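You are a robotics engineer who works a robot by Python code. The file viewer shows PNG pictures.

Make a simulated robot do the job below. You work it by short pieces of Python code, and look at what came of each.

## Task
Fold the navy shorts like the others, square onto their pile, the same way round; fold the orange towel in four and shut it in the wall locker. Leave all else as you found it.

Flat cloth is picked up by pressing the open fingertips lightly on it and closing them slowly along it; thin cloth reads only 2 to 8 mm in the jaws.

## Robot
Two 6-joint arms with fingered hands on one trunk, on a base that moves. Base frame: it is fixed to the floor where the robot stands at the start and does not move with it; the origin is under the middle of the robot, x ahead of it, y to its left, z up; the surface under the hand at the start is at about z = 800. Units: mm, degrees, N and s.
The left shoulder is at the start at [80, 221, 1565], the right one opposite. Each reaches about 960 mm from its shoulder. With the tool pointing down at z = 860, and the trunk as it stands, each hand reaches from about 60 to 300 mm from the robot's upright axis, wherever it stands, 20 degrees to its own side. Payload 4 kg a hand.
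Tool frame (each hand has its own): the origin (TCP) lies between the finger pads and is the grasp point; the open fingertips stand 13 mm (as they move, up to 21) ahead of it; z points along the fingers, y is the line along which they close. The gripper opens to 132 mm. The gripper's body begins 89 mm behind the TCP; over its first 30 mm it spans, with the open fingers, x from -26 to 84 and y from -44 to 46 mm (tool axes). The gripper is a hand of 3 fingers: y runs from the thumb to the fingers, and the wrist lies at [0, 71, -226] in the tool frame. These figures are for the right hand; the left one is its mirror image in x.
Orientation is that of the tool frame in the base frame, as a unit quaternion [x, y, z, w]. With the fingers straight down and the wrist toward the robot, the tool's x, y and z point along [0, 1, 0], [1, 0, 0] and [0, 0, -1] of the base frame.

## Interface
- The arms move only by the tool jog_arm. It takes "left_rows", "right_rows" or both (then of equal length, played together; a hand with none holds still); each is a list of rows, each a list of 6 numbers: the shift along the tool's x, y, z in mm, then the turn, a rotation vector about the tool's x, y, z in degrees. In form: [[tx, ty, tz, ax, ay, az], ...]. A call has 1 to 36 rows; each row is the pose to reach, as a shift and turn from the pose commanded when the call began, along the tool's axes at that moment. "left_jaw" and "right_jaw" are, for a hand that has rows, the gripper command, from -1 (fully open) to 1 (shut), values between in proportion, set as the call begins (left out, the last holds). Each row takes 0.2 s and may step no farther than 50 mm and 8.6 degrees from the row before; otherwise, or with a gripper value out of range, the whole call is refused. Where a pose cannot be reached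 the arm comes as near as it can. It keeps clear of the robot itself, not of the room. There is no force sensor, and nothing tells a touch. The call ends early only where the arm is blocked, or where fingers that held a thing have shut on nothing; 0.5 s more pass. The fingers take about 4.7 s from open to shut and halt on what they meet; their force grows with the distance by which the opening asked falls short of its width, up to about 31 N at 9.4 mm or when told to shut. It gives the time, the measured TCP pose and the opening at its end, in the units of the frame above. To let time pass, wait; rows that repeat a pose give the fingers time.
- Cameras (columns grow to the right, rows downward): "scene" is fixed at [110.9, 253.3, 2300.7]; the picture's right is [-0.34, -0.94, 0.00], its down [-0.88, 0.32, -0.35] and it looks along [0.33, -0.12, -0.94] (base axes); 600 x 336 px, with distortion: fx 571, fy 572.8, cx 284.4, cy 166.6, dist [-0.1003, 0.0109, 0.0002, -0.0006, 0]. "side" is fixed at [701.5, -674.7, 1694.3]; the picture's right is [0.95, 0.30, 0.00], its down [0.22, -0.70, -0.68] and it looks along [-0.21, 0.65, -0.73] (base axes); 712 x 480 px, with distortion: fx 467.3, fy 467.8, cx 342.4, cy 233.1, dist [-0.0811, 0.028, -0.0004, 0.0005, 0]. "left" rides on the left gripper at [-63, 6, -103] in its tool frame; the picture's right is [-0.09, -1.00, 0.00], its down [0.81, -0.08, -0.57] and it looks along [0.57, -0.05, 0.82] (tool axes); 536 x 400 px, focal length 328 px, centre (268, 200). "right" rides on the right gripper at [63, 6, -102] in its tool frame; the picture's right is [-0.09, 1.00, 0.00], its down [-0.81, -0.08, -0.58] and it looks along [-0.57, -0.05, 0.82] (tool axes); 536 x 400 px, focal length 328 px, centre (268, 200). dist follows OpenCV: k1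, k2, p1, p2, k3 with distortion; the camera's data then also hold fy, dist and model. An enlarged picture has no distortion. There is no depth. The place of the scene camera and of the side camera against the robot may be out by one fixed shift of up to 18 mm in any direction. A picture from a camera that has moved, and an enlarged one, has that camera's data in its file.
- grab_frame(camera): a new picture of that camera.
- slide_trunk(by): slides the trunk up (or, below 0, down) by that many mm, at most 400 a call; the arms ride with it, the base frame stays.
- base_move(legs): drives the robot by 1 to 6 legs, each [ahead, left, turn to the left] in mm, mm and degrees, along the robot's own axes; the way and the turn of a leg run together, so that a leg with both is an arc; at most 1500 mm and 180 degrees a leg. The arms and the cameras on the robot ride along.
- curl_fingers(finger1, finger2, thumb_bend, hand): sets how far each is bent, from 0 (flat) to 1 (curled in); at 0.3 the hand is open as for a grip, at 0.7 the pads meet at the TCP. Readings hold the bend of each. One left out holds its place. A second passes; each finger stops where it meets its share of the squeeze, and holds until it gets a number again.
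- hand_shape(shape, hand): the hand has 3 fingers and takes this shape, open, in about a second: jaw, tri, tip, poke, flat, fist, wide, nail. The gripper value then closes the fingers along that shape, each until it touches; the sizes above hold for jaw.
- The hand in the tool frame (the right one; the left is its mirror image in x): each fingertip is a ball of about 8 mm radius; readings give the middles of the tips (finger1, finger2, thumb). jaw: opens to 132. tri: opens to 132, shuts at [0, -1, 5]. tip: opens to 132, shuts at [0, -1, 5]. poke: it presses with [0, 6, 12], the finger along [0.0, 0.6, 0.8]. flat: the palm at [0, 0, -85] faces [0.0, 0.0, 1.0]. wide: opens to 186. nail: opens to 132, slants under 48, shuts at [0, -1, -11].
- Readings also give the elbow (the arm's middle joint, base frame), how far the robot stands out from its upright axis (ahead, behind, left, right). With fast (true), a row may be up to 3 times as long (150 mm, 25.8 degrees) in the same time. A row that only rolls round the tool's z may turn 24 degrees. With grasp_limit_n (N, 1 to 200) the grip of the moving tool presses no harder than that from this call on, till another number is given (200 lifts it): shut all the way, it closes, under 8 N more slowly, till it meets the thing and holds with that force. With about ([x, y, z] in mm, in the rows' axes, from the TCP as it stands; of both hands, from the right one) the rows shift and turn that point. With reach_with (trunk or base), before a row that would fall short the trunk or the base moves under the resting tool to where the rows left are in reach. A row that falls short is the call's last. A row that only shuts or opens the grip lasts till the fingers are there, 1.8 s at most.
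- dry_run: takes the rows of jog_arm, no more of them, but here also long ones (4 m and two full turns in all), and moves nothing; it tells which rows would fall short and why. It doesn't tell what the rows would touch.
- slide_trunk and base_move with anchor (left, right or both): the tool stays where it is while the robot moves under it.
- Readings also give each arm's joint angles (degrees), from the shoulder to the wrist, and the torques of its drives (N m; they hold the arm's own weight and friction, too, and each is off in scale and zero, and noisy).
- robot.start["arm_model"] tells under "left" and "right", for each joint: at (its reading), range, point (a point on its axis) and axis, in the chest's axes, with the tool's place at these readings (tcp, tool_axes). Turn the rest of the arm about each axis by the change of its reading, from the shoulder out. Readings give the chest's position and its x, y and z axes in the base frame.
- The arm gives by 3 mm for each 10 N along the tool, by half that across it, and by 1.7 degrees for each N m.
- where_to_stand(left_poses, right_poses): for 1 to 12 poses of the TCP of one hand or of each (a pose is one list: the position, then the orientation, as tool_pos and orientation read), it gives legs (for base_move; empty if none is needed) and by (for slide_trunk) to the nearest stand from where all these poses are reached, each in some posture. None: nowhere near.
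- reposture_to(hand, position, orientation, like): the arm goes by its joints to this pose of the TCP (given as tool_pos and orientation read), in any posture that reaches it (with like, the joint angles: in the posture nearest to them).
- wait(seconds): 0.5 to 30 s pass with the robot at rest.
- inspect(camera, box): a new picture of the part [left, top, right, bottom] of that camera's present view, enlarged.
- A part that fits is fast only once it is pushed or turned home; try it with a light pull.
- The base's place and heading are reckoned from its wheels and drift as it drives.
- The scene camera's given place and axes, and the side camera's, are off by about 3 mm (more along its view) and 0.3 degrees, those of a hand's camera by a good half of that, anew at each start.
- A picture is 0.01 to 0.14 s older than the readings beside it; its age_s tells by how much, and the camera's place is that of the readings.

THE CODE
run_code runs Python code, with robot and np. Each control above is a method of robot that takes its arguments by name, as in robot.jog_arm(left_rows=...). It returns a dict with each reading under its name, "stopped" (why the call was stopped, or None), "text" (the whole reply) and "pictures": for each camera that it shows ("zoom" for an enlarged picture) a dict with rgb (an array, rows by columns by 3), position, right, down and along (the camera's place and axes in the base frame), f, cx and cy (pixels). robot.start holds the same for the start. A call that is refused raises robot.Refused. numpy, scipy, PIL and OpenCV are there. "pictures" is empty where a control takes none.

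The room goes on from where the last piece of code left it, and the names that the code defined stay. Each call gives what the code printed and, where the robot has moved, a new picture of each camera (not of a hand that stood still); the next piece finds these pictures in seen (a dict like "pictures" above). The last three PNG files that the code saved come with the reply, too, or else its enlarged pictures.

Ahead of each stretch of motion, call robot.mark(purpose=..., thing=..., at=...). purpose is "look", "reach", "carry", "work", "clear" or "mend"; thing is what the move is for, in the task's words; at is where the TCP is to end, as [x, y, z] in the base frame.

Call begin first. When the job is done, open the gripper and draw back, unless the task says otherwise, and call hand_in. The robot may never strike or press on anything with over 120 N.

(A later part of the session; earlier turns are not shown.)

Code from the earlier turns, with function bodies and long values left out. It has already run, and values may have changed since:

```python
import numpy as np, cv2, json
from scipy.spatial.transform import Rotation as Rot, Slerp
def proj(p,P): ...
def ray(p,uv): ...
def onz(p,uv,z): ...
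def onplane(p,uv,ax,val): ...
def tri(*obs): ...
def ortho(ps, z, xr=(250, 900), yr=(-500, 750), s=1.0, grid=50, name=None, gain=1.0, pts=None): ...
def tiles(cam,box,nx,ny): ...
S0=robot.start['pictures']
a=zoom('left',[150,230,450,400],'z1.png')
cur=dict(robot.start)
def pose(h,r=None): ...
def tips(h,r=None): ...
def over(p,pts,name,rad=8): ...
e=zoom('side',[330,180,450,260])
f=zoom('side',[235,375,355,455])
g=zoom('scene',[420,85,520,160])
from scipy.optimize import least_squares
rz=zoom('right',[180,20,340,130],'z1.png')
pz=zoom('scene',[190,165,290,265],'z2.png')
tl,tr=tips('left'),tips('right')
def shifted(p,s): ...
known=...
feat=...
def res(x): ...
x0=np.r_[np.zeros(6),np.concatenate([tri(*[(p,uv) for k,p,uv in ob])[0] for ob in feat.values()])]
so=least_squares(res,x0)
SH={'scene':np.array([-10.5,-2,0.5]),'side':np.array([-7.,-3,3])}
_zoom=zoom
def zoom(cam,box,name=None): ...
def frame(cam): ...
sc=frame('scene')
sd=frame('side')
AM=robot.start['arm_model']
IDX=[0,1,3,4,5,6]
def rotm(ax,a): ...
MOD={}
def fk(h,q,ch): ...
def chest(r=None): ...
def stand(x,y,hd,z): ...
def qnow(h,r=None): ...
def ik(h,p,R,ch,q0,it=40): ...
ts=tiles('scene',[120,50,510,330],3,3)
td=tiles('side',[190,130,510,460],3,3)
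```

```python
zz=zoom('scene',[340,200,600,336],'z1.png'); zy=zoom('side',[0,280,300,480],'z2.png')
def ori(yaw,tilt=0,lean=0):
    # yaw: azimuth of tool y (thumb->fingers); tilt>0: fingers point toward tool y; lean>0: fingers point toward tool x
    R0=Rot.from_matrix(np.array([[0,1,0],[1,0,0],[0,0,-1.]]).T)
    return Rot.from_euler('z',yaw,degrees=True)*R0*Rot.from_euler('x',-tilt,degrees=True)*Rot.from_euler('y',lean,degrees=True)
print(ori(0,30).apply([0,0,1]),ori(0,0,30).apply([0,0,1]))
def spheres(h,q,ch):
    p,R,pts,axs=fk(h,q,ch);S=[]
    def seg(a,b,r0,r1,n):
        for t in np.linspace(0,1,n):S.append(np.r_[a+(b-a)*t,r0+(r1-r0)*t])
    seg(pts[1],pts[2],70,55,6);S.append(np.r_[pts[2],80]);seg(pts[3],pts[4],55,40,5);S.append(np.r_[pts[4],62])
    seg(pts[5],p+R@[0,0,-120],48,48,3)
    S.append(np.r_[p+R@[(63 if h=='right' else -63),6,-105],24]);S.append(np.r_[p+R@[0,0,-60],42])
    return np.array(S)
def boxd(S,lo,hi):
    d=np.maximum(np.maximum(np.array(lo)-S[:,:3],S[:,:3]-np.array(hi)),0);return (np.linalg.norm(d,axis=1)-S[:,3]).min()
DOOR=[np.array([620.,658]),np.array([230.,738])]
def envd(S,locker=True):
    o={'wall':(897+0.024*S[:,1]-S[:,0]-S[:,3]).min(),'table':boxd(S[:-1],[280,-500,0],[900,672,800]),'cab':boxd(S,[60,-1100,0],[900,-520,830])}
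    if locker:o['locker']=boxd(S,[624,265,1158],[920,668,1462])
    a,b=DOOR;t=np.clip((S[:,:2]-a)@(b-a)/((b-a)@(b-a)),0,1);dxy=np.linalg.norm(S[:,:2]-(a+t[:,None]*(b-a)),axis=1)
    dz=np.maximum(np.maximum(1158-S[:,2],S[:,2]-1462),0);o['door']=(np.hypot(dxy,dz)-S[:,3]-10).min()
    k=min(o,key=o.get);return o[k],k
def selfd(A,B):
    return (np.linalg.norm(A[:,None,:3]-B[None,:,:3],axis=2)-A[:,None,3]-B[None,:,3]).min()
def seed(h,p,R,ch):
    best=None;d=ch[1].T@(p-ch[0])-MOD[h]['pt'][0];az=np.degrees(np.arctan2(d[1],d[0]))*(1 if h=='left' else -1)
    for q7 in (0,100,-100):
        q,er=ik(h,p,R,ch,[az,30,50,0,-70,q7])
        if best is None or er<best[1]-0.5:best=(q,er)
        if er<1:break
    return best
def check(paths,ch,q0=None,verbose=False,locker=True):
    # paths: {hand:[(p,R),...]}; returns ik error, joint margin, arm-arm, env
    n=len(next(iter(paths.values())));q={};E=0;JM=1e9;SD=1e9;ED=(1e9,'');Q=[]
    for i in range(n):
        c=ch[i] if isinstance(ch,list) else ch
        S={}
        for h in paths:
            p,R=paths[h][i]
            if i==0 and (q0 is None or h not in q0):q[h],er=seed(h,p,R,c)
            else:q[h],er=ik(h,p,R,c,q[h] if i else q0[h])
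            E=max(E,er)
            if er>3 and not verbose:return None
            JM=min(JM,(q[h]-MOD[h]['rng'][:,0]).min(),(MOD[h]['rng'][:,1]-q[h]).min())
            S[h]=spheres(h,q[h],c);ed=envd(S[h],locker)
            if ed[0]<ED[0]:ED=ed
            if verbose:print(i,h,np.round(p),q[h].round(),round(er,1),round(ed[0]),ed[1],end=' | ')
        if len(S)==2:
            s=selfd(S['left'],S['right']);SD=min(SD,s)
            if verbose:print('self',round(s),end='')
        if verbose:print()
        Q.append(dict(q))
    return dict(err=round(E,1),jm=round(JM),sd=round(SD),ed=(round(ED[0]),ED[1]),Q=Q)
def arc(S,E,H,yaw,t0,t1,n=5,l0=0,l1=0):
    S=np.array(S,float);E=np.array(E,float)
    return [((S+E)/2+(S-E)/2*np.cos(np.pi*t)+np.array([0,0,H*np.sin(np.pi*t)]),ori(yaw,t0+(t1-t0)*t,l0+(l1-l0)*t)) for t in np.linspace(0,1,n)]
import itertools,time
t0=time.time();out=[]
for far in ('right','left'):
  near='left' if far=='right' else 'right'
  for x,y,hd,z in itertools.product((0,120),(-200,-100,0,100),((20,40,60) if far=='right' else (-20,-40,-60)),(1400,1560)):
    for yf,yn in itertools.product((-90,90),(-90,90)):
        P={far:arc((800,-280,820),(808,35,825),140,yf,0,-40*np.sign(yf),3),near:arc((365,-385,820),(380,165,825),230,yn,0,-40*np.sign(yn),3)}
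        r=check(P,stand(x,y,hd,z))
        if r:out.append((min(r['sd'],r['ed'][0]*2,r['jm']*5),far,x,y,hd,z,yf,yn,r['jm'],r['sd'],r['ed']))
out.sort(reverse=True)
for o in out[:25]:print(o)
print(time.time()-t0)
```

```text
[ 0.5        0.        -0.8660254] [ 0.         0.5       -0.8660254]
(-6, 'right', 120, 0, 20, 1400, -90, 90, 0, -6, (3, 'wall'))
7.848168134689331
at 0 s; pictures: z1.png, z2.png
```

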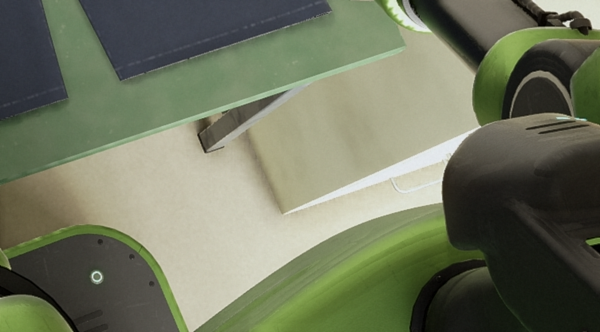

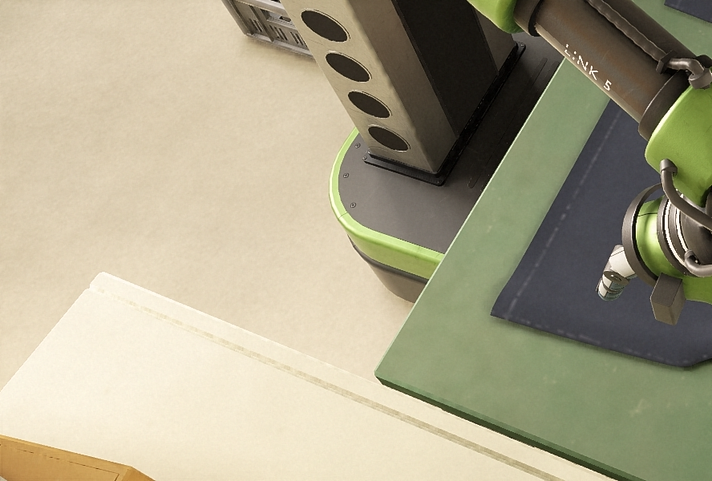

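```python
c0=onz(zz,(283,214),0);print('cab floor corner',c0.round(),'top',onplane(zy,(100,275),1,c0[1]).round(),onplane(zy,(100,275),0,c0[0]).round())
print('leg',onz(zz,(208,152),0).round())
for z in (150,200,250,300):print('base',z,onz(zz,(80,226),z).round(),onz(zz,(150,262),z).round(),onz(zz,(188,330),z).round(),'|',onz(zy,(331,190),z).round(),onz(zy,(400,268),z).round())
for z in (300,400):print('bucket',onz(sd,(307,146),z).round(),onz(sd,(335,128),z).round())
print('crate',onz(sd,(95,292),0).round(),onz(sd,(122,302),0).round())
zb=zoom('side',[260,90,400,200],'z1.png')
def oriw(yaw,axis=None,ang=0):
    R=ori(yaw)
    return R if not ang else Rot.from_rotvec(np.radians(ang)*np.array(axis,float))*R
# single-hand reach map: which yaw/tilt work at which horizontal distance for trunk heights
for z in (1560,1450,1350,1250):
    ch=stand(0,0,0,z);print('trunk',z)
    for yaw,ax,ang in [(0,None,0),(45,None,0),(90,None,0),(135,None,0),(90,(1,0,0),-40),(-90,(1,0,0),-40),(90,(0,1,0),-20),(90,(0,1,0),-40),(160,None,0),(160,(0,1,0),30)]:
        ok=[d for d in range(100,900,25) if seed('right',np.array([80+d,-221,820.]),oriw(yaw,ax,ang),ch)[1]<1]
        print('  ',yaw,ax,ang,(ok[0],ok[-1],len(ok)) if ok else None)
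```

```text
cab floor corner [ 151. -546.    0.] top [ 167. -546. 1028.] [ 151. -543. 1009.]
leg [ 300. -466.    0.]
base 150 [ 245. -163.  150.] [ 151. -250.  150.] [  31. -265.  150.] | [-276. -148.  150.] [ -99. -227.  150.]
base 200 [ 242. -153.  200.] [ 150. -238.  200.] [  32. -253.  200.] | [-245. -165.  200.] [ -74. -241.  200.]
base 250 [ 238. -144.  250.] [ 149. -227.  250.] [  34. -241.  250.] | [-214. -182.  250.] [ -48. -256.  250.]
base 300 [ 235. -134.  300.] [ 148. -215.  300.] [  36. -229.  300.] | [-182. -199.  300.] [ -22. -270.  300.]
bucket [ -47. 1072.  300.] [  37. 1262.  300.]
bucket [  6. 947. 400.] [  84. 1123.  400.]
crate [-744.  141.    0.] [-591.  134.    0.]
trunk 1560
   0 None 0 (100, 425, 14)
   45 None 0 (100, 450, 15)
   90 None 0 (100, 475, 16)
   135 None 0 (100, 550, 19)
   90 (1, 0, 0) -40 (225, 300, 4)
   -90 (1, 0, 0) -40 (100, 475, 16)
   90 (0, 1, 0) -20 (100, 550, 19)
   90 (0, 1, 0) -40 (125, 575, 19)
   160 None 0 (100, 550, 19)
   160 (0, 1, 0) 30 (100, 450, 15)
trunk 1450
   0 None 0 (525, 525, 1)
   45 None 0 (475, 525, 3)
   90 None 0 (100, 575, 20)
   135 None 0 (100, 625, 22)
   90 (1, 0, 0) -40 (350, 475, 6)
   -90 (1, 0, 0) -40 (100, 575, 20)
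   90 (0, 1, 0) -20 (100, 650, 23)
   90 (0, 1, 0) -40 (150, 675, 22)
   160 None 0 (100, 650, 23)
   160 (0, 1, 0) 30 (100, 525, 18)
trunk 1350
   0 None 0 None
   45 None 0 (600, 600, 1)
   90 None 0 (150, 625, 20)
   135 None 0 (100, 700, 25)
   90 (1, 0, 0) -40 (425, 550, 6)
   -90 (1, 0, 0) -40 (100, 625, 22)
   90 (0, 1, 0) -20 (125, 700, 24)
   90 (0, 1, 0) -40 (175, 750, 24)
   160 None 0 (100, 700, 25)
   160 (0, 1, 0) 30 (100, 575, 20)
trunk 1250
   0 None 0 None
   45 None 0 None
   90 None 0 (525, 675, 7)
   135 None 0 (250, 725, 20)
   90 (1, 0, 0) -40 (475, 600, 6)
   -90 (1, 0, 0) -40 (525, 675, 7)
   90 (0, 1, 0) -20 (250, 750, 21)
   90 (0, 1, 0) -40 (225, 800, 24)
   160 None 0 (275, 750, 20)
   160 (0, 1, 0) 30 (375, 625, 11)
at 0 s; pictures: z1.png
```

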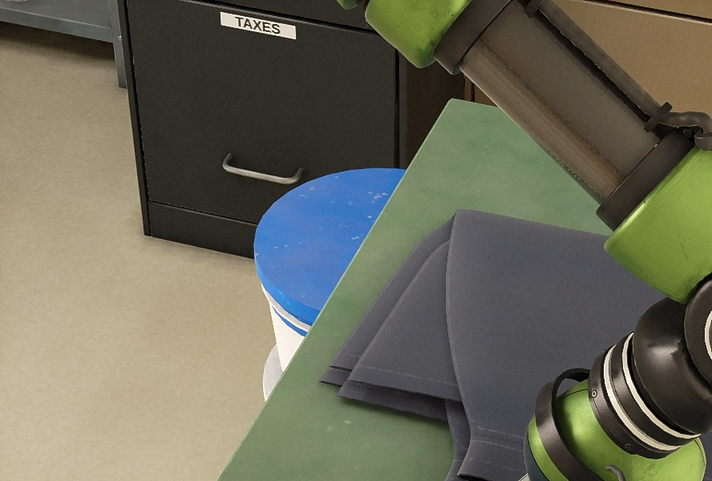

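```python
def envd(S,locker=True):
    o={'wall':(895+0.024*S[:,1]-S[:,0]-S[:,3]).min(),'table':boxd(S[:-1],[280,-500,0],[900,672,800]),'cab':boxd(S,[145,-1100,0],[900,-543,1030])}
    if locker:o['locker']=boxd(S,[618,263,1158],[920,668,1462])
    a,b=DOOR;t=np.clip((S[:,:2]-a)@(b-a)/((b-a)@(b-a)),0,1);dxy=np.linalg.norm(S[:,:2]-(a+t[:,None]*(b-a)),axis=1)
    dz=np.maximum(np.maximum(1158-S[:,2],S[:,2]-1462),0);o['door']=(np.hypot(dxy,dz)-S[:,3]-10).min()
    k=min(o,key=o.get);return o[k],k
def arcw(S,E,H,yaw,ax,a0,a1,n=5,yaw1=None):
    S=np.array(S,float);E=np.array(E,float);yaw1=yaw if yaw1 is None else yaw1
    return [((S+E)/2+(S-E)/2*np.cos(np.pi*t)+np.array([0,0,H*np.sin(np.pi*t)]),oriw(yaw+(yaw1-yaw)*t,ax,a0+(a1-a0)*t)) for t in np.linspace(0,1,n)]
def baseok(x,y,hd):
    R=rotm([0,0,1],np.radians(hd))[:2,:2]
    # rounded square 250, corner radius 130
    C=np.array([x,y])+np.array([[120,120],[120,-120],[-120,120],[-120,-120]])@R.T
    S=np.c_[C,np.full(4,100),np.full(4,135)]
    col=np.array([x,y])+np.array([[-70,110],[-70,-110],[-250,110],[-250,-110]])@R.T
    return min(boxd(S,[145,-1100,0],[900,-543,1030]),boxd(S,[295,-480,0],[900,-425,800]),boxd(S,[310,590,0],[900,660,800]),280-col[:,0].max())
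def single(h,path,ch):
    r=check({h:path},ch)
    if r:r['S']=[spheres(h,q[h],ch) for q in r['Q']]
    return r
t0=time.time();out=[]
for far in ('right','left'):
  near='left' if far=='right' else 'right'
  for x,y,hd,z in itertools.product((100,200),(-150,-50,50),((20,40,60) if far=='right' else (-20,-40,-60)),(1400,1500)):
    if baseok(x,y,hd)<30:continue
    ch=stand(x,y,hd,z)
    F={yf:single(far,arcw((800,-290,820),(808,35,825),140,yf,(1,0,0),0,-35,3),ch) for yf in (-90,-60,90,120)}
    F={k:v for k,v in F.items() if v}
    if not F:continue
    N={yn:single(near,arcw((365,-395,820),(380,165,825),230,yn,(1,0,0),0,-35,3),ch) for yn in (-90,-120,90,60)}
    for yf,rf in F.items():
        for yn,rn in N.items():
            if not rn:continue
            s=round(min(selfd(A,B) for A,B in zip(rf['S'],rn['S'])));jm=min(rf['jm'],rn['jm']);ed=min(rf['ed'],rn['ed'])
            out.append((min(s,ed[0]*4,jm*5),far,x,y,hd,z,yf,yn,jm,s,ed))
out.sort(reverse=True)
for o in out[:25]:print(o)
print(time.time()-t0)
```

```text
(20, 'left', 100, 50, -60, 1500, 120, -120, 4, 33, (13, 'wall'))
(19, 'left', 200, -50, -20, 1500, 120, -90, 4, 19, (13, 'wall'))
(-11, 'right', 100, -50, 40, 1400, -90, 90, 0, -11, (1, 'wall'))
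(-51, 'right', 200, 50, 20, 1400, 120, 90, 7, -51, (40, 'wall'))
5.571578741073608
at 0 s; pictures: none, as the robot has not moved
```

```python
def score(paths,st,q0=None):
    ch=stand(*st);n=len(next(iter(paths.values())));q={};JM=1e9;SD=1e9;ED=1e9;E=0
    for i in range(n):
        S={}
        for h in paths:
            p,R=paths[h][i]
            if i==0 and not(q0 and h in q0):q[h],er=seed(h,p,R,ch)
            else:q[h],er=ik(h,p,R,ch,q[h] if i else q0[h],it=20)
            E=max(E,er);mg=np.minimum(q[h]-MOD[h]['rng'][:,0],MOD[h]['rng'][:,1]-q[h]);mg[2]*=0.5
            JM=min(JM,mg.min());S[h]=spheres(h,q[h],ch);ED=min(ED,envd(S[h])[0])
        if len(S)==2:SD=min(SD,selfd(S['left'],S['right']))
    b=baseok(*st[:3])
    return min(JM*5,SD,ED*3,(b-20)*2)-3*max(E-0.5,0),(round(JM),round(SD),round(ED),round(b),round(E,1))
def optimise(fun,x0,sig,lo,hi,T=25,seed_=0):
    rng=np.random.default_rng(seed_);x=np.array(x0,float);best,info=fun(x);t=time.time();s=1.
    while time.time()-t<T:
        c=np.clip(x+s*np.array(sig)*rng.normal(size=len(x))*(rng.random(len(x))<0.5),lo,hi);v,i=fun(c)
        if v>best:x,best,info=c,v,i;s=min(s*1.3,1.5)
        else:s=max(s*0.97,0.15)
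    return x.round(),round(best),info
def f1(far):
    near='left' if far=='right' else 'right'
    def fun(v):
        P={far:arcw((792,-285,820),(800,35,825),140,v[4],(1,0,0),0,-35,4),near:arcw((368,-390,820),(382,160,825),230,v[5],(1,0,0),0,-35,4)}
        return score(P,v[:4])
    return fun
for far,x0,ylo,yhi in [('right',[130,-180,60,1480,-90,-90],[-100,-125],[-60,-80]),('left',[120,60,-55,1500,110,-110],[80,-125],[120,-80]),('left',[120,60,-55,1500,-90,-110],[-100,-125],[-60,-80]),('right',[130,-180,60,1480,110,-90],[80,-125],[120,-80])]:
    print(far,optimise(f1(far),x0,[30,40,8,30,6,6],[-100,-300,-95,1300]+ylo,[300,350,95,1585]+yhi,T=12))
```

```text
right (array([ 126., -212.,   59., 1509.,  -88., -103.]), -99, (0, -50, 9, 1, 16.7))
left (array([ 188.,  170.,  -60., 1499.,   97., -125.]), 22, (4, 22, 11, 31, 0.3))
left (array([ 204.,   95.,  -62., 1474., -100., -118.]), -53, (0, -18, 30, 12, 12.2))
right (array([  70.,  -77.,   51., 1370.,  100., -125.]), -96, (0, -14, 47, 139, 28.0))
at 0 s; pictures: none, as the robot has not moved
```

```python
P={'left':arcw((792,-285,820),(800,35,825),140,97,(1,0,0),0,-35,5),'right':arcw((368,-390,820),(382,160,825),230,-125,(1,0,0),0,-35,5)}
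r=check(P,stand(188,170,-60,1499),verbose=True)
P={'right':arcw((792,-285,820),(800,35,825),140,-90,(1,0,0),0,-35,5),'left':arcw((368,-390,820),(382,160,825),230,-100,(1,0,0),0,-35,5)}
r=check(P,stand(126,-180,60,1500),verbose=True)
print(MOD['left']['rng'])
```

```text
0 left [ 792. -285.  820.] [ 11.  44.  14.  44. -31. 114.] 1.3 11 wall | 0 right [ 368. -390.  820.] [ -4.  29.  43.  37. -89.  62.] 0.0 34 cab | self 302
1 left [ 793. -238.  920.] [ 17.  19.  72.  36. -57. 130.] 0.2 11 wall | 1 right [ 370. -309.  983.] [ -13.   10.  100.   35. -109.   88.] 0.2 195 cab | self 297
2 left [ 796. -125.  962.] [ 32.   6.  94.  49. -69. 121.] 0.0 11 wall | 2 right [ 375. -115. 1052.] [ -43.   -4.  129.   23. -106.  114.] 0.0 319 table | self 149
3 left [799. -12. 923.] [ 51.  -0.  92.  65. -78. 100.] 0.0 12 wall | 3 right [380.  79. 987.] [-84.  -5. 117.  -2. -89. 144.] 0.0 231 locker | self -23
4 left [800.  35. 825.] [ 62.   5.  64.  77. -82.  74.] 0.0 12 wall | 4 right [382. 160. 825.] [-100.    4.   78.  -15.  -66.  162.] 0.1 75 table | self 29
0 right [ 792. -285.  820.] [ 77.  13.  66.  38. -93.  70.] 0.1 9 wall | 0 left [ 368. -390.  820.] [-107.   39.   28.  -28.  -95.  -45.] 42.8 70 cab | self 67
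1 right [ 793. -238.  920.] [  67.    8.   91.   32. -101.   89.] 0.0 9 wall | 1 left [ 370. -309.  983.] [-102.   21.   84.  -31. -115.  -69.] 16.1 196 cab | self -25
2 right [ 796. -125.  962.] [  47.   11.   95.   22. -100.  108.] 0.0 10 wall | 2 left [ 375. -115. 1052.] [ -76.    9.  114.  -26. -115.  -97.] 25.2 317 table | self -11
3 right [799. -12. 923.] [ 31.  19.  76.  12. -89. 120.] 0.0 10 wall | 3 left [380.  79. 987.] [ -43.    6.  105.  -11. -101. -118.] 0.0 227 locker | self 156
4 right [800.  35. 825.] [ 23.  36.  31.   4. -64. 125.] 0.0 10 wall | 4 left [382. 160. 825.] [ -29.   14.   66.   -1.  -72. -129.] 0.2 75 table | self 256
[[-107.  107.]
 [ -66.  124.]
 [   2.  147.]
 [-164.  164.]
 [-115.  115.]
 [-172.  172.]]
at 0 s; pictures: none, as the robot has not moved
```

```python
def Rw(ax,a):return Rot.from_euler(ax,a,degrees=True)
def arcl(S,E,H,yaw,a1,lm,le,n=7,yaw1=None):
    # tilt about base x up to a1; lean about base y (forward positive) lm at the middle, le at the end
    S=np.array(S,float);E=np.array(E,float);o=[];yaw1=yaw if yaw1 is None else yaw1
    for t in np.linspace(0,1,n):
        s=(1-np.cos(np.pi*t))/2;l=le*t+(lm-le/2)*np.sin(np.pi*t)
        o.append((S+(E-S)*s+np.array([0,0,H*np.sin(np.pi*t)]),Rw('x',a1*t)*Rw('y',-l)*ori(yaw+(yaw1-yaw)*t)))
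    return o
def mk1(far,v,n=7):
    near='left' if far=='right' else 'right'
    return {far:arcl((792,-285,820),(800,35,825),115,v[4],-35,v[6],v[7],n),near:arcl((368,-390,820),(382,160,825),170,v[5],-35,v[8],v[9],n)}
best={}
for far,x0,ylo,yhi in [('left',[170,130,-55,1500,100,-115,0,0,15,10],[75,-125],[120,-70]),('left',[200,0,-25,1520,110,-100,0,0,15,10],[75,-125],[120,-70]),('right',[180,-150,35,1500,-80,-90,0,0,15,10],[-100,-125],[-60,-70]),('right',[200,-100,30,1500,110,-90,0,0,15,10],[80,-125],[120,-70])]:
    o=optimise(lambda v:score(mk1(far,v),v[:4]),x0,[30,40,8,30,6,6,6,5,6,5],[-100,-300,-95,1300]+ylo+[-25,-15,-25,-15],[300,350,95,1585]+yhi+[25,15,25,15],T=20)
    print(far,o)
```

```text
left (array([ 179.,  150.,  -59., 1504.,   97., -115.,   -2.,   -2.,   16.,
         11.]), 24, (5, 24, 8, 43, 0.2))
left (array([ 197.,    5.,  -30., 1526.,  119., -101.,   -7.,   -6.,   16.,
         14.]), 22, (4, 22, 8, 89, 0.5))
right (array([ 1.550e+02, -1.550e+02,  3.400e+01,  1.476e+03, -7.600e+01,
       -1.240e+02,  1.000e+00,  1.500e+01,  2.300e+01,  1.200e+01]), 27, (5, 27, 9, 67, 0.3))
right (array([ 185., -103.,   41., 1463.,  107., -108.,  -12.,   15.,   25.,
         10.]), -79, (0, 35, 9, 61, 26.8))
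at 0 s; pictures: none, as the robot has not moved
```

```python
_envd=envd
def envd(S,locker=True):
    o={'wall':(895+0.024*S[:,1]-S[:,0]-S[:,3]).min()+12,'table':boxd(S[:-1],[280,-500,0],[900,672,800]),'cab':boxd(S,[145,-1100,0],[900,-543,1030])}
    if locker:o['locker']=boxd(S,[616,263,1158],[920,668,1462])
    a,b=DOOR;t=np.clip((S[:,:2]-a)@(b-a)/((b-a)@(b-a)),0,1);dxy=np.linalg.norm(S[:,:2]-(a+t[:,None]*(b-a)),axis=1)
    dz=np.maximum(np.maximum(1158-S[:,2],S[:,2]-1462),0);o['door']=(np.hypot(dxy,dz)-S[:,3]-10).min()
    k=min(o,key=o.get);return o[k],k
def arc2(S,E,H,yaw,a1,am,side,n=7):
    S=np.array(S,float);E=np.array(E,float);o=[]
    for t in np.linspace(0,1,n):
        s=(1-np.cos(np.pi*t))/2
        o.append((S+(E-S)*s+np.array([0,0,H*np.sin(np.pi*t)]),Rw('y',a1*t+am*np.sin(np.pi*t))*Rw('x',side)*ori(yaw)))
    return o
def mk2(v,n=7):
    return {'left':arc2((800,45,822),(298,55,828),150,v[4],15,v[6],-8,n),'right':arc2((797,-100,822),(295,-88,828),150,v[5],15,v[6],8,n)}
for x0 in ([180,0,-20,1480,-170,170,-10],[150,170,-10,1450,-170,-170,-10],[130,-30,0,1450,-175,175,-10]):
    print('fold2',optimise(lambda v:score(mk2(v),v[:4]),x0,[30,40,8,30,6,6,6],[-100,-300,-95,1300,-190,x0[5]-15,-40],[300,350,95,1585,-155,x0[5]+15,10],T=15))
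for far,x0,ylo,yhi in [('left',[197,5,-30,1526,119,-101,-7,-6,16,14],[75,-125],[125,-70]),('right',[155,-155,34,1476,-76,-124,1,15,23,12],[-100,-130],[-60,-70])]:
    o=optimise(lambda v:score(mk1(far,v),v[:4]),x0,[20,30,6,20,6,6,6,5,6,5],[-100,-300,-95,1300]+ylo+[-25,-15,-25,-15],[300,350,95,1585]+yhi+[25,15,30,20],T=25)
    print(far,o)
```

```text
fold2 (array([ 156.,  -16.,   -0., 1540., -175.,  177.,  -40.]), 69, (14, 73, 59, 154, 0.3))
fold2 (array([ 167.,  166.,  -11., 1520., -172., -163.,   10.]), 59, (12, 61, 44, 160, 0.3))
fold2 (array([  86.,  -25.,   -0., 1473., -171.,  178.,    8.]), 51, (10, 68, 59, 158, 0.1))
left (array([ 195.,   14.,  -33., 1529.,  118., -100.,  -10.,  -10.,   29.,
          0.]), 39, (8, 39, 13, 84, 0.2))
right (array([ 149., -153.,   34., 1480.,  -79., -125.,   -3.,   15.,   20.,
         14.]), 32, (6, 32, 14, 71, 0.3))
at 0 s; pictures: none, as the robot has not moved
```

```python
from scipy.interpolate import PchipInterpolator
from scipy.spatial.transform import RotationSpline
CMD={}
def sync(*hs):
    for h in hs or ('left','right'):CMD[h]=pose(h)
sync()
def upd(r):
    global cur
    cur={**cur,**{k:v for k,v in r.items() if k not in('pictures',)}}
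    if r.get('stopped'):print('STOPPED',r['stopped'])
def spline(keys,ts=None,n=120):
    ts=np.linspace(0,1,len(keys)) if ts is None else np.array(ts,float)
    Pp=PchipInterpolator(ts,np.array([k[0] for k in keys],float));Rs=Rot.concatenate([k[1] for k in keys])
    RS=Slerp(ts,Rs) if len(keys)<3 else RotationSpline(ts,Rs)
    return [(Pp(t),RS(t)) for t in np.linspace(ts[0],ts[-1],n)]
def resample(paths,v=40,w=8,ease=True):
    n=len(next(iter(paths.values())));c=np.zeros(n-1)
    for P in paths.values():
        for i in range(n-1):
            c[i]=max(c[i],np.linalg.norm(P[i+1][0]-P[i][0])/v,np.degrees((P[i][1].inv()*P[i+1][1]).magnitude())/w,1e-6)
    C=np.r_[0,np.cumsum(c)];N=int(np.ceil(C[-1]+(1.3 if ease and C[-1]>1.5 else 0)));wt=np.ones(N)
    if ease and N>=3:wt[0]=0.5;wt[-1]=0.35
    if ease and N>=6:wt[-2]=0.85
    u=np.interp(np.cumsum(wt)/wt.sum()*C[-1],C,np.arange(n));o={}
    for h,P in paths.items():
        o[h]=[]
        for x in u:
            i=min(int(x),n-2);f_=x-i
            o[h].append((P[i][0]*(1-f_)+P[i+1][0]*f_,P[i][1]*Rot.from_rotvec(f_*(P[i][1].inv()*P[i+1][1]).as_rotvec())))
    return o
def rows(h,P):
    p0,R0=CMD[h];return [[round(float(x),2) for x in np.r_[R0.inv().apply(p-p0),np.degrees((R0.inv()*R).as_rotvec())]] for p,R in P]
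def dry(rp):
    r=robot.dry_run(**{h+'_rows':rows(h,P[:36]) for h,P in rp.items()});print(r['text'][:900])
def state():
    for h in('left','right'):
        p,R=pose(h);print(h,p,'err',(p-CMD[h][0]).round(1),round(np.degrees((R.inv()*CMD[h][1]).magnitude()),1),'w',cur[h+'_gripper_width'],'q',qnow(h).round(),'tipz',(tips(h)[:,2]-8).round(1),'tq',np.array(cur[h+'_joint torques'])[IDX])
def play(rp,jaw=None,show=True,**kw):
    n=len(next(iter(rp.values())));k=int(np.ceil(n/36));m=int(np.ceil(n/k))
    for i in range(0,n,m):
        a={h+'_rows':rows(h,P[i:i+m]) for h,P in rp.items()}
        if jaw and i==0:a.update({h+'_jaw':float(v) for h,v in jaw.items()})
        r=robot.jog_arm(**a,**kw);upd(r)
        if r.get('stopped'):
            print(r['text'][:500]);sync(*rp);state();return r
        for h,P in rp.items():CMD[h]=P[min(i+m,n)-1]
    if show:state()
    return r
def jw(w):return 1-2*w/132
def plan(keys,v=40,w=8,ts=None,ease=True):
    return resample({h:spline([CMD[h]]+[(np.array(p,float),R) for p,R in K],ts) for h,K in keys.items()},v,w,ease)
def chk(rp,verbose=False,ch=None,q0=None):
    full={h:rp.get(h,[CMD[h]]*len(next(iter(rp.values())))) for h in('left','right')}
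    r=check(full,ch or chest(),q0 or {h:qnow(h) for h in full},verbose)
    print('rows',len(full['left']),{k:v for k,v in r.items() if k!='Q'} if r else 'UNREACHABLE');return r
def rel(pR,st_from,st_to):
    # the pose that, held while the robot goes from st_from to st_to, ends as pR
    Ra=Rw('z',st_from[2]);Rb=Rw('z',st_to[2]);o1=np.array([st_from[0],st_from[1],st_from[3]]);o2=np.array([st_to[0],st_to[1],st_to[3]])
    return o1+(Ra*Rb.inv()).apply(np.array(pR[0],float)-o2),Ra*Rb.inv()*pR[1]
def stnow():return list(cur['robot x, y, heading'])+[cur['chest position'][2]]
def leg(to):
    x,y,hd=cur['robot x, y, heading'];th=to[2]-hd;d=Rw('z',-(hd+th/2)).apply([to[0]-x,to[1]-y,0])[:2]/np.sinc(np.radians(th/2)/np.pi)
    return [round(float(d[0]),1),round(float(d[1]),1),round(float(th),1)]
ST1=[149,-153,34,1480]
preR=rel(((735,-290,900),ori(-79)),stnow(),ST1);preL=rel(((375,-360,890),ori(-122)),stnow(),ST1)
print(preR[0],preL[0],leg(ST1))
rp=plan({'left':[((330,0,945),ori(-78)),preL],'right':[((480,-430,965),ori(-56)),preR]},v=45)
chk(rp,True);dry(rp)
```

```text
[ 411.07611914 -437.65031692  984.6       ] [  73.22953887 -294.96293764  974.6       ] [97.1, -195.2, 33.9]
0 left [553.  69. 901.] [ -16.   40.   26.    8. -105.   12.] 0.2 140 locker | 0 right [ 532. -422.  934.] [  21.   33.   45.  -13. -115.  -20.] 1.8 75 cab | self 296
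1 left [531.  67. 906.] [ -18.   32.   41.    4. -113.    7.] 0.0 150 locker | 1 right [ 528. -423.  938.] [  22.   32.   47.  -10. -115.  -16.] 13.8 72 cab | self 297
2 left [509.  64. 911.] [ -20.   27.   51.    1. -115.    1.] 15.3 165 locker | 2 right [ 523. -424.  941.] [  23.   31.   49.   -7. -115.  -11.] 25.0 70 cab | self 297
3 left [487.  59. 916.] [ -22.   22.   59.   -3. -115.   -5.] 34.4 182 table | 3 right [ 518. -425.  945.] [  24.   30.   52.   -4. -115.   -6.] 35.1 68 cab | self 297
4 left [464.  53. 921.] [ -25.   18.   66.   -7. -115.  -11.] 48.1 186 table | 4 right [ 512. -425.  948.] [  25.   29.   54.   -0. -115.   -1.] 43.9 65 cab | self 280
5 left [441.  46. 926.] [ -28.   15.   72.  -11. -115.  -17.] 57.5 191 table | 5 right [ 507. -426.  952.] [  26.   28.   57.    3. -115.    4.] 51.2 62 cab | self 254
6 left [418.  37. 930.] [ -32.   11.   78.  -14. -115.  -22.] 63.2 196 table | 6 right [ 502. -427.  955.] [  27.   26.   59.    6. -115.   10.] 56.8 60 cab | self 228
7 left [395.  28. 934.] [ -36.    8.   82.  -17. -115.  -27.] 66.1 200 table | 7 right [ 496. -428.  958.] [  28.   25.   62.   10. -115.   16.] 60.4 57 cab | self 201
8 left [371.  18. 938.] [ -40.    6.   86.  -20. -115.  -32.] 66.8 205 table | 8 right [ 490. -429.  961.] [  30.   24.   65.   13. -115.   21.] 62.0 56 cab | self 175
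9 left [348.   8. 942.] [ -44.    3.   90.  -22. -115.  -36.] 65.9 209 table | 9 right [ 484. -429.  963.] [  31.   23.   67.   17. -115.   27.] 61.6 55 cab | self 149
10 left [324.  -3. 946.] [ -49.    1.   93.  -24. -115.  -40.] 64.0 213 table | 10 right [ 478. -430.  966.] [  32.   21.   70.   20. -115.   32.] 59.4 54 cab | self 124
11 left [300. -18. 949.] [ -55.   -0.   95.  -26. -115.  -43.] 62.0 217 table | 11 right [ 472. -431.  968.] [  33.   20.   72.   23. -115.   38.] 55.4 55 cab | self 98
12 left [275. -36. 953.] [ -60.   -1.   96.  -27. -115.  -45.] 60.3 221 table | 12 right [ 466. -432.  970.] [  34.   18.   74.   26. -115.   43.] 50.0 55 cab | self 69
13 left [251. -59. 956.] [ -66.    0.   96.  -28. -115.  -47.] 58.3 225 table | 13 right [ 460. -433.  972.] [  35.   17.   77.   29. -115.   49.] 43.2 56 cab | self 39
14 left [226. -86. 959.] [ -72.    2.   94.  -29. -115.  -49.] 55.1 231 table | 14 right [ 453. -433.  975.] [  36.   15.   79.   31. -115.   54.] 35.3 58 cab | self 8
15 left [ 201. -115.  962.] [ -78.    4.   92.  -30. -115.  -51.] 49.6 240 table | 15 right [ 446. -434.  977.] [  37.   13.   82.   33. -115.   59.] 26.4 60 cab | self -22
16 left [ 176. -147.  965.] [ -83.    7.   88.  -31. -115.  -54.] 41.0 251 table | 16 right [ 440. -435.  978.] [  38.   12.   84.   35. -115.   63.] 16.8 62 cab | self -48
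17 left [ 150. -182.  968.] [ -87.   11.   83.  -32. -115.  -56.] 28.5 264 table | 17 right [ 433. -435.  980.] [  40.   10.   87.   37. -115.   68.] 6.5 64 cab | self -63
18 left [ 126. -217.  970.] [ -91.   16.   77.  -33. -115.  -59.] 12.5 273 cab | 18 right [ 426. -436.  982.] [  41.    8.   89.   38. -114.   72.] 0.0 65 cab | self -60
19 left [ 102. -252.  972.] [ -94.   21.   70.  -34. -114.  -61.] 0.0 252 cab | 19 right [ 419. -437.  983.] [  42.    7.   91.   39. -112.   76.] 0.0 65 cab | self -46
20 left [  81. -282.  974.] [ -97.   26.   63.  -35. -110.  -63.] 0.0 226 cab | 20 right [ 413. -437.  984.] [  43.    6.   93.   40. -110.   79.] 0.0 65 cab | self -35
21 left [  73. -295.  975.] [ -97.   28.   60.  -35. -108.  -63.] 0.0 216 cab | 21 right [ 411. -438.  985.] [  43.    5.   94.   40. -110.   80.] 0.1 64 cab | self -26
rows 22 {'err': 66.8, 'jm': 0, 'sd': -63, 'ed': (54, 'cab')}
left hand would fall short: row 3, 4, 5, 6, 7, 8, 9, 10, 11, 12, 13, 14, 15, 16, 17, 18, 19, 20, 21, 22 (row 3: joint 5 at its end (1 is at the shoulder); short by 18.0 mm and 6.0 degrees; another posture of the arm reaches the last pose; with reach_with the robot looks for a place from which the rows are in reach)
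right hand would fall short: row 2, 3, 4, 5, 6, 7, 8, 9, 10, 11, 12, 13, 14, 15, 16, 17, 18, 19, 20, 21, 22 (row 2: joint 5 at its end (1 is at the shoulder); short by 9.0 mm and 6.0 degrees; another posture of the arm reaches the last pose; with reach_with the robot looks for a place from which the rows are in reach)
left fingertips at the last pose, as now bent (base frame): [[-2.0, -313.0, 972.0], [7.0, -335.0, 972.0], [139.0, -263.0, 973.0]]
right fingertips at the last pose, as now bent (base frame): [[392.0, -509.0, 981.0], [370.0, -500.0, 981.0], [439.0, -367.0, 982.0]]
at 0 s; pictures: scene, side
```

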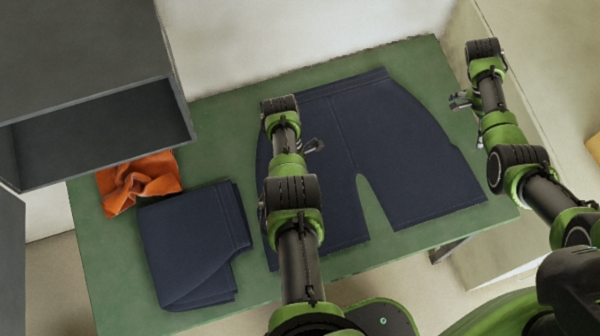

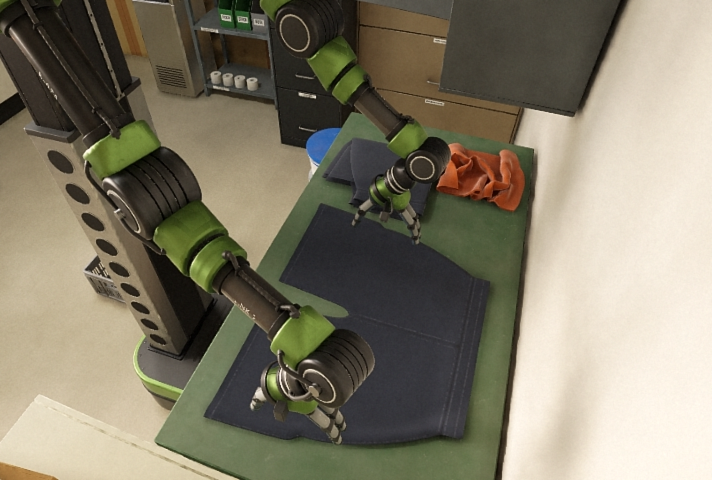

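```python
def jpath(h,qs,ch=None,n=120,ts=None,start=None):
    ch=ch or chest();qs=np.array(qs,float);ts=np.linspace(0,1,len(qs)) if ts is None else np.array(ts,float)
    F=PchipInterpolator(ts,qs);start=start or CMD[h];p0,R0,_,_=fk(h,qs[0],ch)
    dp=start[0]-p0;dr=(start[1]*Rot.from_matrix(R0).inv()).as_rotvec();o=[]
    for t in np.linspace(0,1,n):
        p,R,_,_=fk(h,F(t),ch);o.append((p+dp*(1-t),Rot.from_rotvec(dr*(1-t))*Rot.from_matrix(R)))
    return o
ST1=[149,-153,34,1480];ch1=stand(*ST1)
v=[149,-153,34,1480,-79,-125,-3,15,20,14]
r=check(mk1('right',v,9),ch1,verbose=True)
print('approach')
A={'right':spline([(np.array([745.,-280,890]),ori(-79)),(np.array([780.,-285,860]),ori(-79)),(np.array([788.,-287,822]),ori(-79))],n=7),
   'left':spline([(np.array([370.,-180,880]),ori(-120)),(np.array([368.,-350,855]),ori(-125)),(np.array([368.,-392,822]),ori(-125))],n=7)}
r=check(A,ch1,verbose=True)
```

```text
0 right [ 792. -285.  820.] [ 41.  15.  67.  38. -96.  71.] 0.0 21 wall | 0 left [ 368. -390.  820.] [-100.   41.   24.  -33.  -89.  -51.] 0.1 34 cab | self 70
1 right [ 792. -273.  864.] [  38.   15.   76.   35. -101.   80.] 0.1 18 wall | 1 left [ 369. -369.  885.] [-101.   23.   66.  -38. -104.  -60.] 0.0 92 cab | self 46
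2 right [ 793. -238.  902.] [  31.   16.   81.   32. -105.   90.] 0.1 15 wall | 2 left [ 370. -309.  941.] [ -99.   11.   92.  -44. -109.  -66.] 0.0 183 cab | self 24
3 right [ 794. -186.  928.] [  23.   17.   83.   29. -105.   99.] 0.1 14 wall | 3 left [ 372. -220.  979.] [ -94.   -3.  114.  -46. -107.  -70.] 0.0 229 table | self 44
4 right [ 796. -125.  938.] [  15.   21.   80.   25. -102.  106.] 0.1 17 wall | 4 left [ 375. -115.  992.] [-82. -19. 130. -42. -96. -75.] 0.0 235 table | self 101
5 right [798. -64. 930.] [  6.  24.  73.  19. -96. 111.] 0.1 21 wall | 5 left [378. -10. 981.] [-55. -31. 135. -29. -73. -89.] 0.0 218 table | self 169
6 right [799. -12. 906.] [ -1.  29.  62.  13. -87. 113.] 0.2 29 wall | 6 left [380.  79. 944.] [ -20.  -32.  129.   -4.  -58. -123.] 0.0 179 table | self 239
7 right [800.  23. 869.] [ -6.  34.  46.   7. -75. 115.] 0.0 40 wall | 7 left [381. 139. 890.] [  -1.  -25.  116.   14.  -57. -147.] 0.0 122 table | self 283
8 right [800.  35. 825.] [-10.  47.  12.   0. -53. 116.] 0.4 52 wall | 8 left [382. 160. 825.] [   5.  -18.  101.   21.  -56. -157.] 0.1 56 table | self 301
approach
0 right [ 745. -280.  890.] [  42.    6.   91.   40. -107.   80.] 0.0 68 wall | 0 left [ 370. -180.  880.] [ -86.    2.   94.  -39. -109.  -76.] 0.3 152 table | self -38
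1 right [ 760. -282.  881.] [  42.    9.   86.   39. -106.   79.] 0.0 53 wall | 1 left [ 369. -254.  873.] [ -92.   11.   81.  -37. -109.  -71.] 0.1 145 table | self -39
2 right [ 773. -284.  871.] [  42.   11.   82.   39. -104.   77.] 0.0 41 wall | 2 left [ 368. -313.  864.] [ -96.   20.   68.  -36. -106.  -66.] 0.1 119 cab | self -6
3 right [ 780. -285.  860.] [  42.   12.   78.   38. -102.   76.] 0.0 33 wall | 3 left [ 368. -350.  855.] [ -98.   26.   57.  -35. -102.  -63.] 0.0 82 cab | self 24
4 right [ 784. -286.  848.] [  42.   13.   75.   38. -100.   74.] 0.0 29 wall | 4 left [ 368. -371.  845.] [-99.  31.  47. -34. -99. -59.] 0.0 60 cab | self 44
5 right [ 787. -287.  836.] [ 42.  14.  72.  38. -98.  73.] 0.0 26 wall | 5 left [ 368. -386.  834.] [-100.   36.   36.  -34.  -94.  -55.] 0.1 42 cab | self 61
6 right [ 788. -287.  822.] [ 42.  14.  68.  38. -96.  71.] 0.0 25 wall | 6 left [ 368. -392.  822.] [-100.   42.   24.  -33.  -89.  -51.] 0.3 33 cab | self 65
at 0 s; pictures: none, as the robot has not moved
```

```python
AX0=np.array([344.5,-116.]);AXU=np.array([827-344.5,-128+116.]);AXU/=np.linalg.norm(AXU);AXN=np.array([-AXU[1],AXU[0]])
def mirror(p,short=6):
    p=np.array(p,float);d=(p[:2]-AX0)@AXN;o=p.copy();o[:2]=p[:2]-(2*d+short)*AXN;return o
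gF=np.array([790.,-279,818]);gN=np.array([370.,-388,818]);print(mirror(gF),mirror(gN))
def mkX(v,n=9):
    return {'left':arcl(gF,mirror(gF)+[0,0,10],115,v[4],-35,v[6],v[7],n),'right':arcl(gN,mirror(gN)+[0,0,10],175,v[5],-35,v[8],v[9],n)}
for zlo in (1563,1300):
    o=optimise(lambda v:score(mkX(v,7),v[:4]),[195,14,-33,max(zlo,1529),118,-100,-10,-10,29,0],[20,30,6,20,6,6,6,5,6,5],[-100,-300,-95,zlo,90,-125,-20,-10,-25,-10],[300,350,95,1565,125,-85,20,10,30,10],T=30)
    print(o)
    r=check(mkX(o[0]),stand(*o[0][:4]),verbose=True)
```

```text
[797.40280492  18.65444796 818.        ] [383.34046758 148.39796723 818.        ]
(array([ 190.,   14.,  -41., 1563.,  122.,  -99.,  -14.,  -10.,   20.,
          0.]), 39, (8, 39, 13, 70, 0.2))
0 left [ 790. -279.  818.] [ -3.  36.  16.  35. -16. 135.] 0.1 37 wall | 0 right [ 370. -388.  818.] [  3.   1.  70.  32. -96.  51.] 0.0 24 cab | self 302
1 left [ 790. -268.  862.] [  1.  23.  47.  29. -35. 145.] 0.0 29 wall | 1 right [ 371. -368.  885.] [  2. -10.  93.  34. -99.  53.] 0.0 86 cab | self 302
2 left [ 791. -235.  901.] [  7.  17.  62.  35. -48. 143.] 0.0 22 wall | 2 right [ 372. -309.  943.] [ -7. -21. 112.  36. -94.  60.] 0.3 179 cab | self 281
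3 left [ 792. -187.  927.] [ 15.  13.  72.  42. -58. 139.] 0.2 17 wall | 3 right [ 374. -222.  983.] [-30. -30. 123.  32. -79.  77.] 0.0 246 table | self 207
4 left [ 794. -130.  938.] [ 24.  10.  76.  49. -66. 132.] 0.1 14 wall | 4 right [ 377. -120.  998.] [-65. -28. 125.  14. -67. 110.] 0.0 258 table | self 127
5 left [795. -73. 931.] [ 33.   8.  75.  56. -72. 123.] 0.1 13 wall | 5 right [379. -17. 987.] [-87. -15. 114.  -1. -71. 135.] 0.0 244 table | self 56
6 left [796. -25. 908.] [ 42.   9.  68.  62. -76. 112.] 0.1 14 wall | 6 right [381.  70. 950.] [-97.  -1.  95.  -5. -73. 146.] 0.0 207 table | self 35
7 left [797.   7. 872.] [ 48.  12.  55.  68. -77.  99.] 0.0 17 wall | 7 right [383. 128. 895.] [-99.  13.  69.  -5. -68. 153.] 0.0 149 table | self 50
8 left [797.  19. 828.] [ 51.  22.  28.  75. -75.  79.] 0.1 20 wall | 8 right [383. 148. 828.] [-99.  34.  23.  -3. -50. 157.] 0.1 78 table | self 127
(array([ 190.,   -2.,  -35., 1544.,  113., -102.,  -11.,   -7.,   30.,
         -2.]), 40, (8, 40, 13, 85, 0.3))
0 left [ 790. -279.  818.] [ -7.  35.  22.  40. -25. 124.] 0.3 32 wall | 0 right [ 370. -388.  818.] [ 10.  -6.  81.  33. -98.  55.] 0.1 25 cab | self 302
1 left [ 790. -268.  862.] [ -4.  25.  48.  35. -41. 133.] 0.1 25 wall | 1 right [ 371. -368.  885.] [ 11. -17. 102.  38. -98.  52.] 0.0 84 cab | self 302
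2 left [ 791. -235.  901.] [  2.  19.  63.  40. -53. 133.] 0.0 19 wall | 2 right [ 372. -309.  943.] [  3. -30. 119.  41. -89.  54.] 0.0 171 cab | self 284
3 left [ 792. -187.  927.] [  9.  14.  72.  46. -62. 130.] 0.1 15 wall | 3 right [ 374. -222.  983.] [-28. -40. 128.  36. -64.  72.] 0.1 238 table | self 215
4 left [ 794. -130.  938.] [ 18.  11.  77.  52. -70. 124.] 0.1 13 wall | 4 right [ 377. -120.  998.] [-74. -35. 128.   1. -53. 125.] 0.0 233 cab | self 133
5 left [795. -73. 931.] [ 27.   9.  76.  58. -76. 115.] 0.1 13 wall | 5 right [379. -17. 987.] [-94. -19. 118. -14. -65. 147.] 0.1 208 cab | self 56
6 left [796. -25. 908.] [ 35.  10.  70.  64. -80. 105.] 0.1 14 wall | 6 right [381.  70. 950.] [-99.  -2.  98. -14. -71. 154.] 0.0 203 table | self 38
7 left [797.   7. 872.] [ 42.  13.  57.  69. -81.  92.] 0.2 17 wall | 7 right [383. 128. 895.] [-99.  13.  72. -10. -69. 160.] 0.0 148 table | self 44
8 left [797.  19. 828.] [ 45.  20.  34.  75. -80.  75.] 0.0 20 wall | 8 right [383. 148. 828.] [-96.  32.  29.  -4. -55. 164.] 0.0 78 table | self 94
at 0 s; pictures: none, as the robot has not moved
```

```python
ST1=[188,14,-40,cur['chest position'][2]]
vX=[0,0,0,0,120,-100,-10,-6,18,0]
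FX=mkX(vX,9)
preL=rel(((765,-268,895),ori(120)),stnow(),ST1);preR=rel(((368,-375,890),ori(-100)),stnow(),ST1)
qL,eL=ik('left',*preL,chest(),[-3,25,45,30,-40,135]);qR,eR=ik('right',*preR,chest(),[3,-10,90,32,-96,51]);print(qL,eL,qR,eR,preL[0],preR[0])
app={'left':jpath('left',[qnow('left'),qL]),'right':jpath('right',[qnow('right'),qR])}
rp=resample(app,45,8.3);r=chk(rp)
print([ (np.round(a[0]).tolist(),np.round(b[0]).tolist()) for a,b in zip(rp['left'][::3],rp['right'][::3])])
test={h:rp[h][1::2]+[rp[h][-1]]+[rel(k,stnow(),ST1) for k in FX[h]] for h in rp}
print(len(test['left']));dry(test)
```

```text
[ -4.55360334  17.55849642  62.21055529  14.81849508 -41.73717451
 156.94816226] 0.16859753339160083 [   3.1771642    -4.43358312   88.63858769   33.96683171 -105.87609606
   59.85960924] 0.046440059424092794 [624.10251192 158.85149931 895.        ] [ 389.34994414 -178.7121716   890.        ]
rows 22 UNREACHABLE
[([571.0, 75.0, 895.0], [535.0, -416.0, 928.0]), ([601.0, 111.0, 883.0], [533.0, -380.0, 910.0]), ([617.0, 143.0, 880.0], [523.0, -345.0, 896.0]), ([620.0, 168.0, 879.0], [506.0, -309.0, 887.0]), ([616.0, 180.0, 879.0], [483.0, -274.0, 881.0]), ([613.0, 180.0, 879.0], [453.0, -239.0, 880.0]), ([616.0, 170.0, 885.0], [418.0, -204.0, 884.0]), ([624.0, 159.0, 895.0], [389.0, -179.0, 890.0])]
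21
every row is in reach
left fingertips at the last pose, as now bent (base frame): [[405.0, 426.0, 788.0], [394.0, 406.0, 796.0], [527.0, 380.0, 861.0]]
right fingertips at the last pose, as now bent (base frame): [[104.0, 183.0, 867.0], [83.0, 171.0, 865.0], [36.0, 286.0, 783.0]]
at 0 s; pictures: scene, side
```

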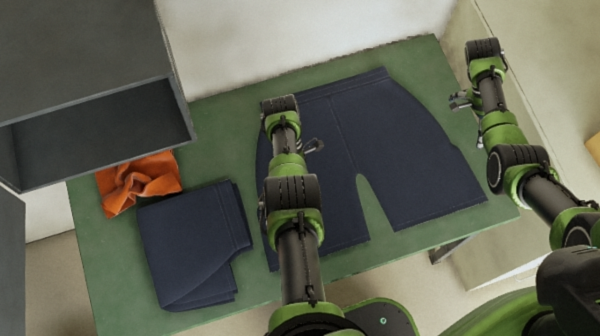

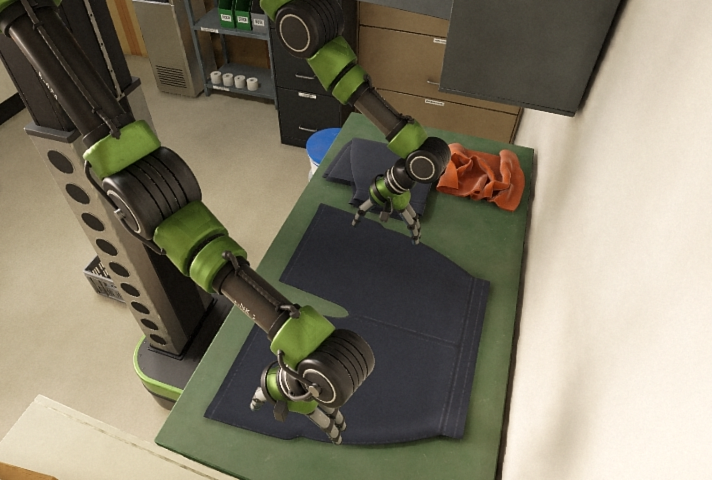

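```python
def lowtip(P,w=132):
    y=w/2+8.5
    return round(min((p+R.apply([[12,y,8],[-12,y,8],[0,-y,8]]))[:,2].min() for p,R in P)-8)
qmL=(qnow('left')+qL)/2+[-5,-2,3,0,0,0];qmR=(qnow('right')+qR)/2+[0,-2,2,0,3,0]
app={'left':jpath('left',[qnow('left'),qmL,qL]),'right':jpath('right',[qnow('right'),qmR,qR])}
rp=resample(app,45,8.3);r=chk(rp,True);print([lowtip(P) for P in rp.values()]);dry(rp)
```

```text
0 left [570.  73. 894.] [-15.  45.  15.  10. -97.  17.] 5.2 134 locker | 0 right [ 535. -416.  927.] [  21.   32.   45.  -13. -114.  -20.] 0.2 81 cab | self 294
1 left [581.  81. 888.] [-15.  43.  19.  10. -94.  24.] 2.7 133 locker | 1 right [ 535. -403.  918.] [  20.   30.   48.  -11. -113.  -16.] 0.0 94 cab | self 289
2 left [590.  89. 883.] [-15.  47.  10.  11. -85.  31.] 1.0 133 locker | 2 right [ 535. -391.  910.] [  19.   27.   51.   -8. -112.  -12.] 0.0 108 cab | self 287
3 left [597.  96. 880.] [-15.  48.   7.  11. -79.  37.] 0.0 133 locker | 3 right [ 533. -379.  903.] [  18.   25.   53.   -6. -111.   -8.] 0.0 122 cab | self 286
4 left [603. 103. 878.] [-15.  50.   2.  12. -72.  44.] 7.0 132 locker | 4 right [ 531. -366.  897.] [  17.   23.   56.   -3. -110.   -4.] 0.0 135 cab | self 288
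5 left [607. 110. 877.] [ -12.  124.    2.   78. -115. -172.] 1061.7 191 wall | 5 right [ 527. -354.  892.] [  16.   21.   58.   -1. -109.    0.] 0.0 147 cab | self 300
6 left [610. 116. 876.] [  -4.  124.    2.   90.  -90. -172.] 1147.4 182 wall | 6 right [ 523. -341.  888.] [  15.   19.   61.    2. -109.    5.] 0.0 155 cab | self 302
7 left [611. 120. 876.] [  -5.  124.    2.   72.  -82. -172.] 1098.8 178 wall | 7 right [ 517. -329.  885.] [  14.   17.   63.    4. -108.    9.] 0.0 154 table | self 302
8 left [611. 124. 876.] [  -4.  124.    2.   71.  -92. -172.] 1069.6 182 wall | 8 right [ 511. -316.  882.] [  13.   15.   66.    6. -108.   13.] 0.0 151 table | self 302
9 left [610. 126. 876.] [  -2.  124.    2.   79.  -90. -172.] 1096.3 182 wall | 9 right [ 503. -304.  880.] [  12.   13.   68.    9. -107.   17.] 0.0 149 table | self 302
10 left [608. 128. 877.] [  -2.  124.    2.   77.  -85. -172.] 1095.0 181 wall | 10 right [ 494. -291.  878.] [  11.   11.   70.   11. -107.   21.] 0.0 148 table | self 302
11 left [607. 130. 877.] [  -0.  124.    2.   77.  -87. -172.] 1086.0 182 wall | 11 right [ 486. -279.  877.] [  11.    9.   72.   14. -107.   25.] 0.0 147 table | self 302
12 left [606. 133. 877.] [   1.  124.    2.   79.  -85. -172.] 1096.2 180 wall | 12 right [ 476. -267.  877.] [  10.    7.   74.   16. -107.   29.] 0.0 147 table | self 302
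13 left [605. 136. 878.] [   2.  124.    2.   79.  -85. -172.] 1089.1 177 wall | 13 right [ 467. -256.  877.] [   9.    6.   76.   18. -107.   33.] 0.0 147 table | self 302
14 left [605. 139. 878.] [   4.  124.    2.   81.  -84. -172.] 1094.9 176 wall | 14 right [ 457. -245.  877.] [   8.    4.   78.   21. -106.   37.] 0.0 148 table | self 302
15 left [605. 142. 879.] [   5.  124.    2.   81.  -84. -172.] 1090.0 174 wall | 15 right [ 447. -234.  878.] [   7.    3.   80.   23. -106.   41.] 0.0 149 table | self 302
16 left [607. 146. 881.] [   7.  124.    2.   83.  -83. -172.] 1092.8 174 wall | 16 right [ 436. -223.  880.] [   7.    1.   82.   25. -106.   44.] 0.0 151 table | self 302
17 left [609. 149. 883.] [   8.  124.    2.   84.  -83. -172.] 1088.6 174 wall | 17 right [ 426. -212.  881.] [   6.   -0.   83.   27. -106.   48.] 0.0 153 table | self 302
18 left [613. 152. 886.] [  10.  124.    2.   84.  -82. -172.] 1087.2 174 wall | 18 right [ 415. -202.  884.] [   5.   -2.   85.   29. -106.   52.] 0.0 155 table | self 302
19 left [617. 155. 889.] [  11.  124.    2.   86.  -83. -172.] 1085.1 176 wall | 19 right [ 403. -191.  886.] [   4.   -3.   87.   31. -106.   55.] 0.0 158 table | self 302
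20 left [622. 158. 893.] [  12.  124.    2.   86.  -83. -172.] 1078.3 176 wall | 20 right [ 393. -182.  889.] [   3.   -4.   88.   33. -106.   59.] 0.3 161 table | self 302
21 left [624. 159. 895.] [  13.  124.    2.   86.  -83. -172.] 1077.4 177 wall | 21 right [ 389. -179.  890.] [   3.   -4.   89.   34. -106.   60.] 0.0 162 table | self 302
rows 22 {'err': 1147.4, 'jm': 0, 'sd': 286, 'ed': (81, 'cab')}
[826, 847]
every row is in reach
left fingertips at the last pose, as now bent (base frame): [[556.0, 197.0, 892.0], [547.0, 174.0, 892.0], [692.0, 135.0, 894.0]]
right fingertips at the last pose, as now bent (base frame): [[436.0, -236.0, 886.0], [415.0, -248.0, 886.0], [351.0, -113.0, 887.0]]
at 0 s; pictures: scene, side
```

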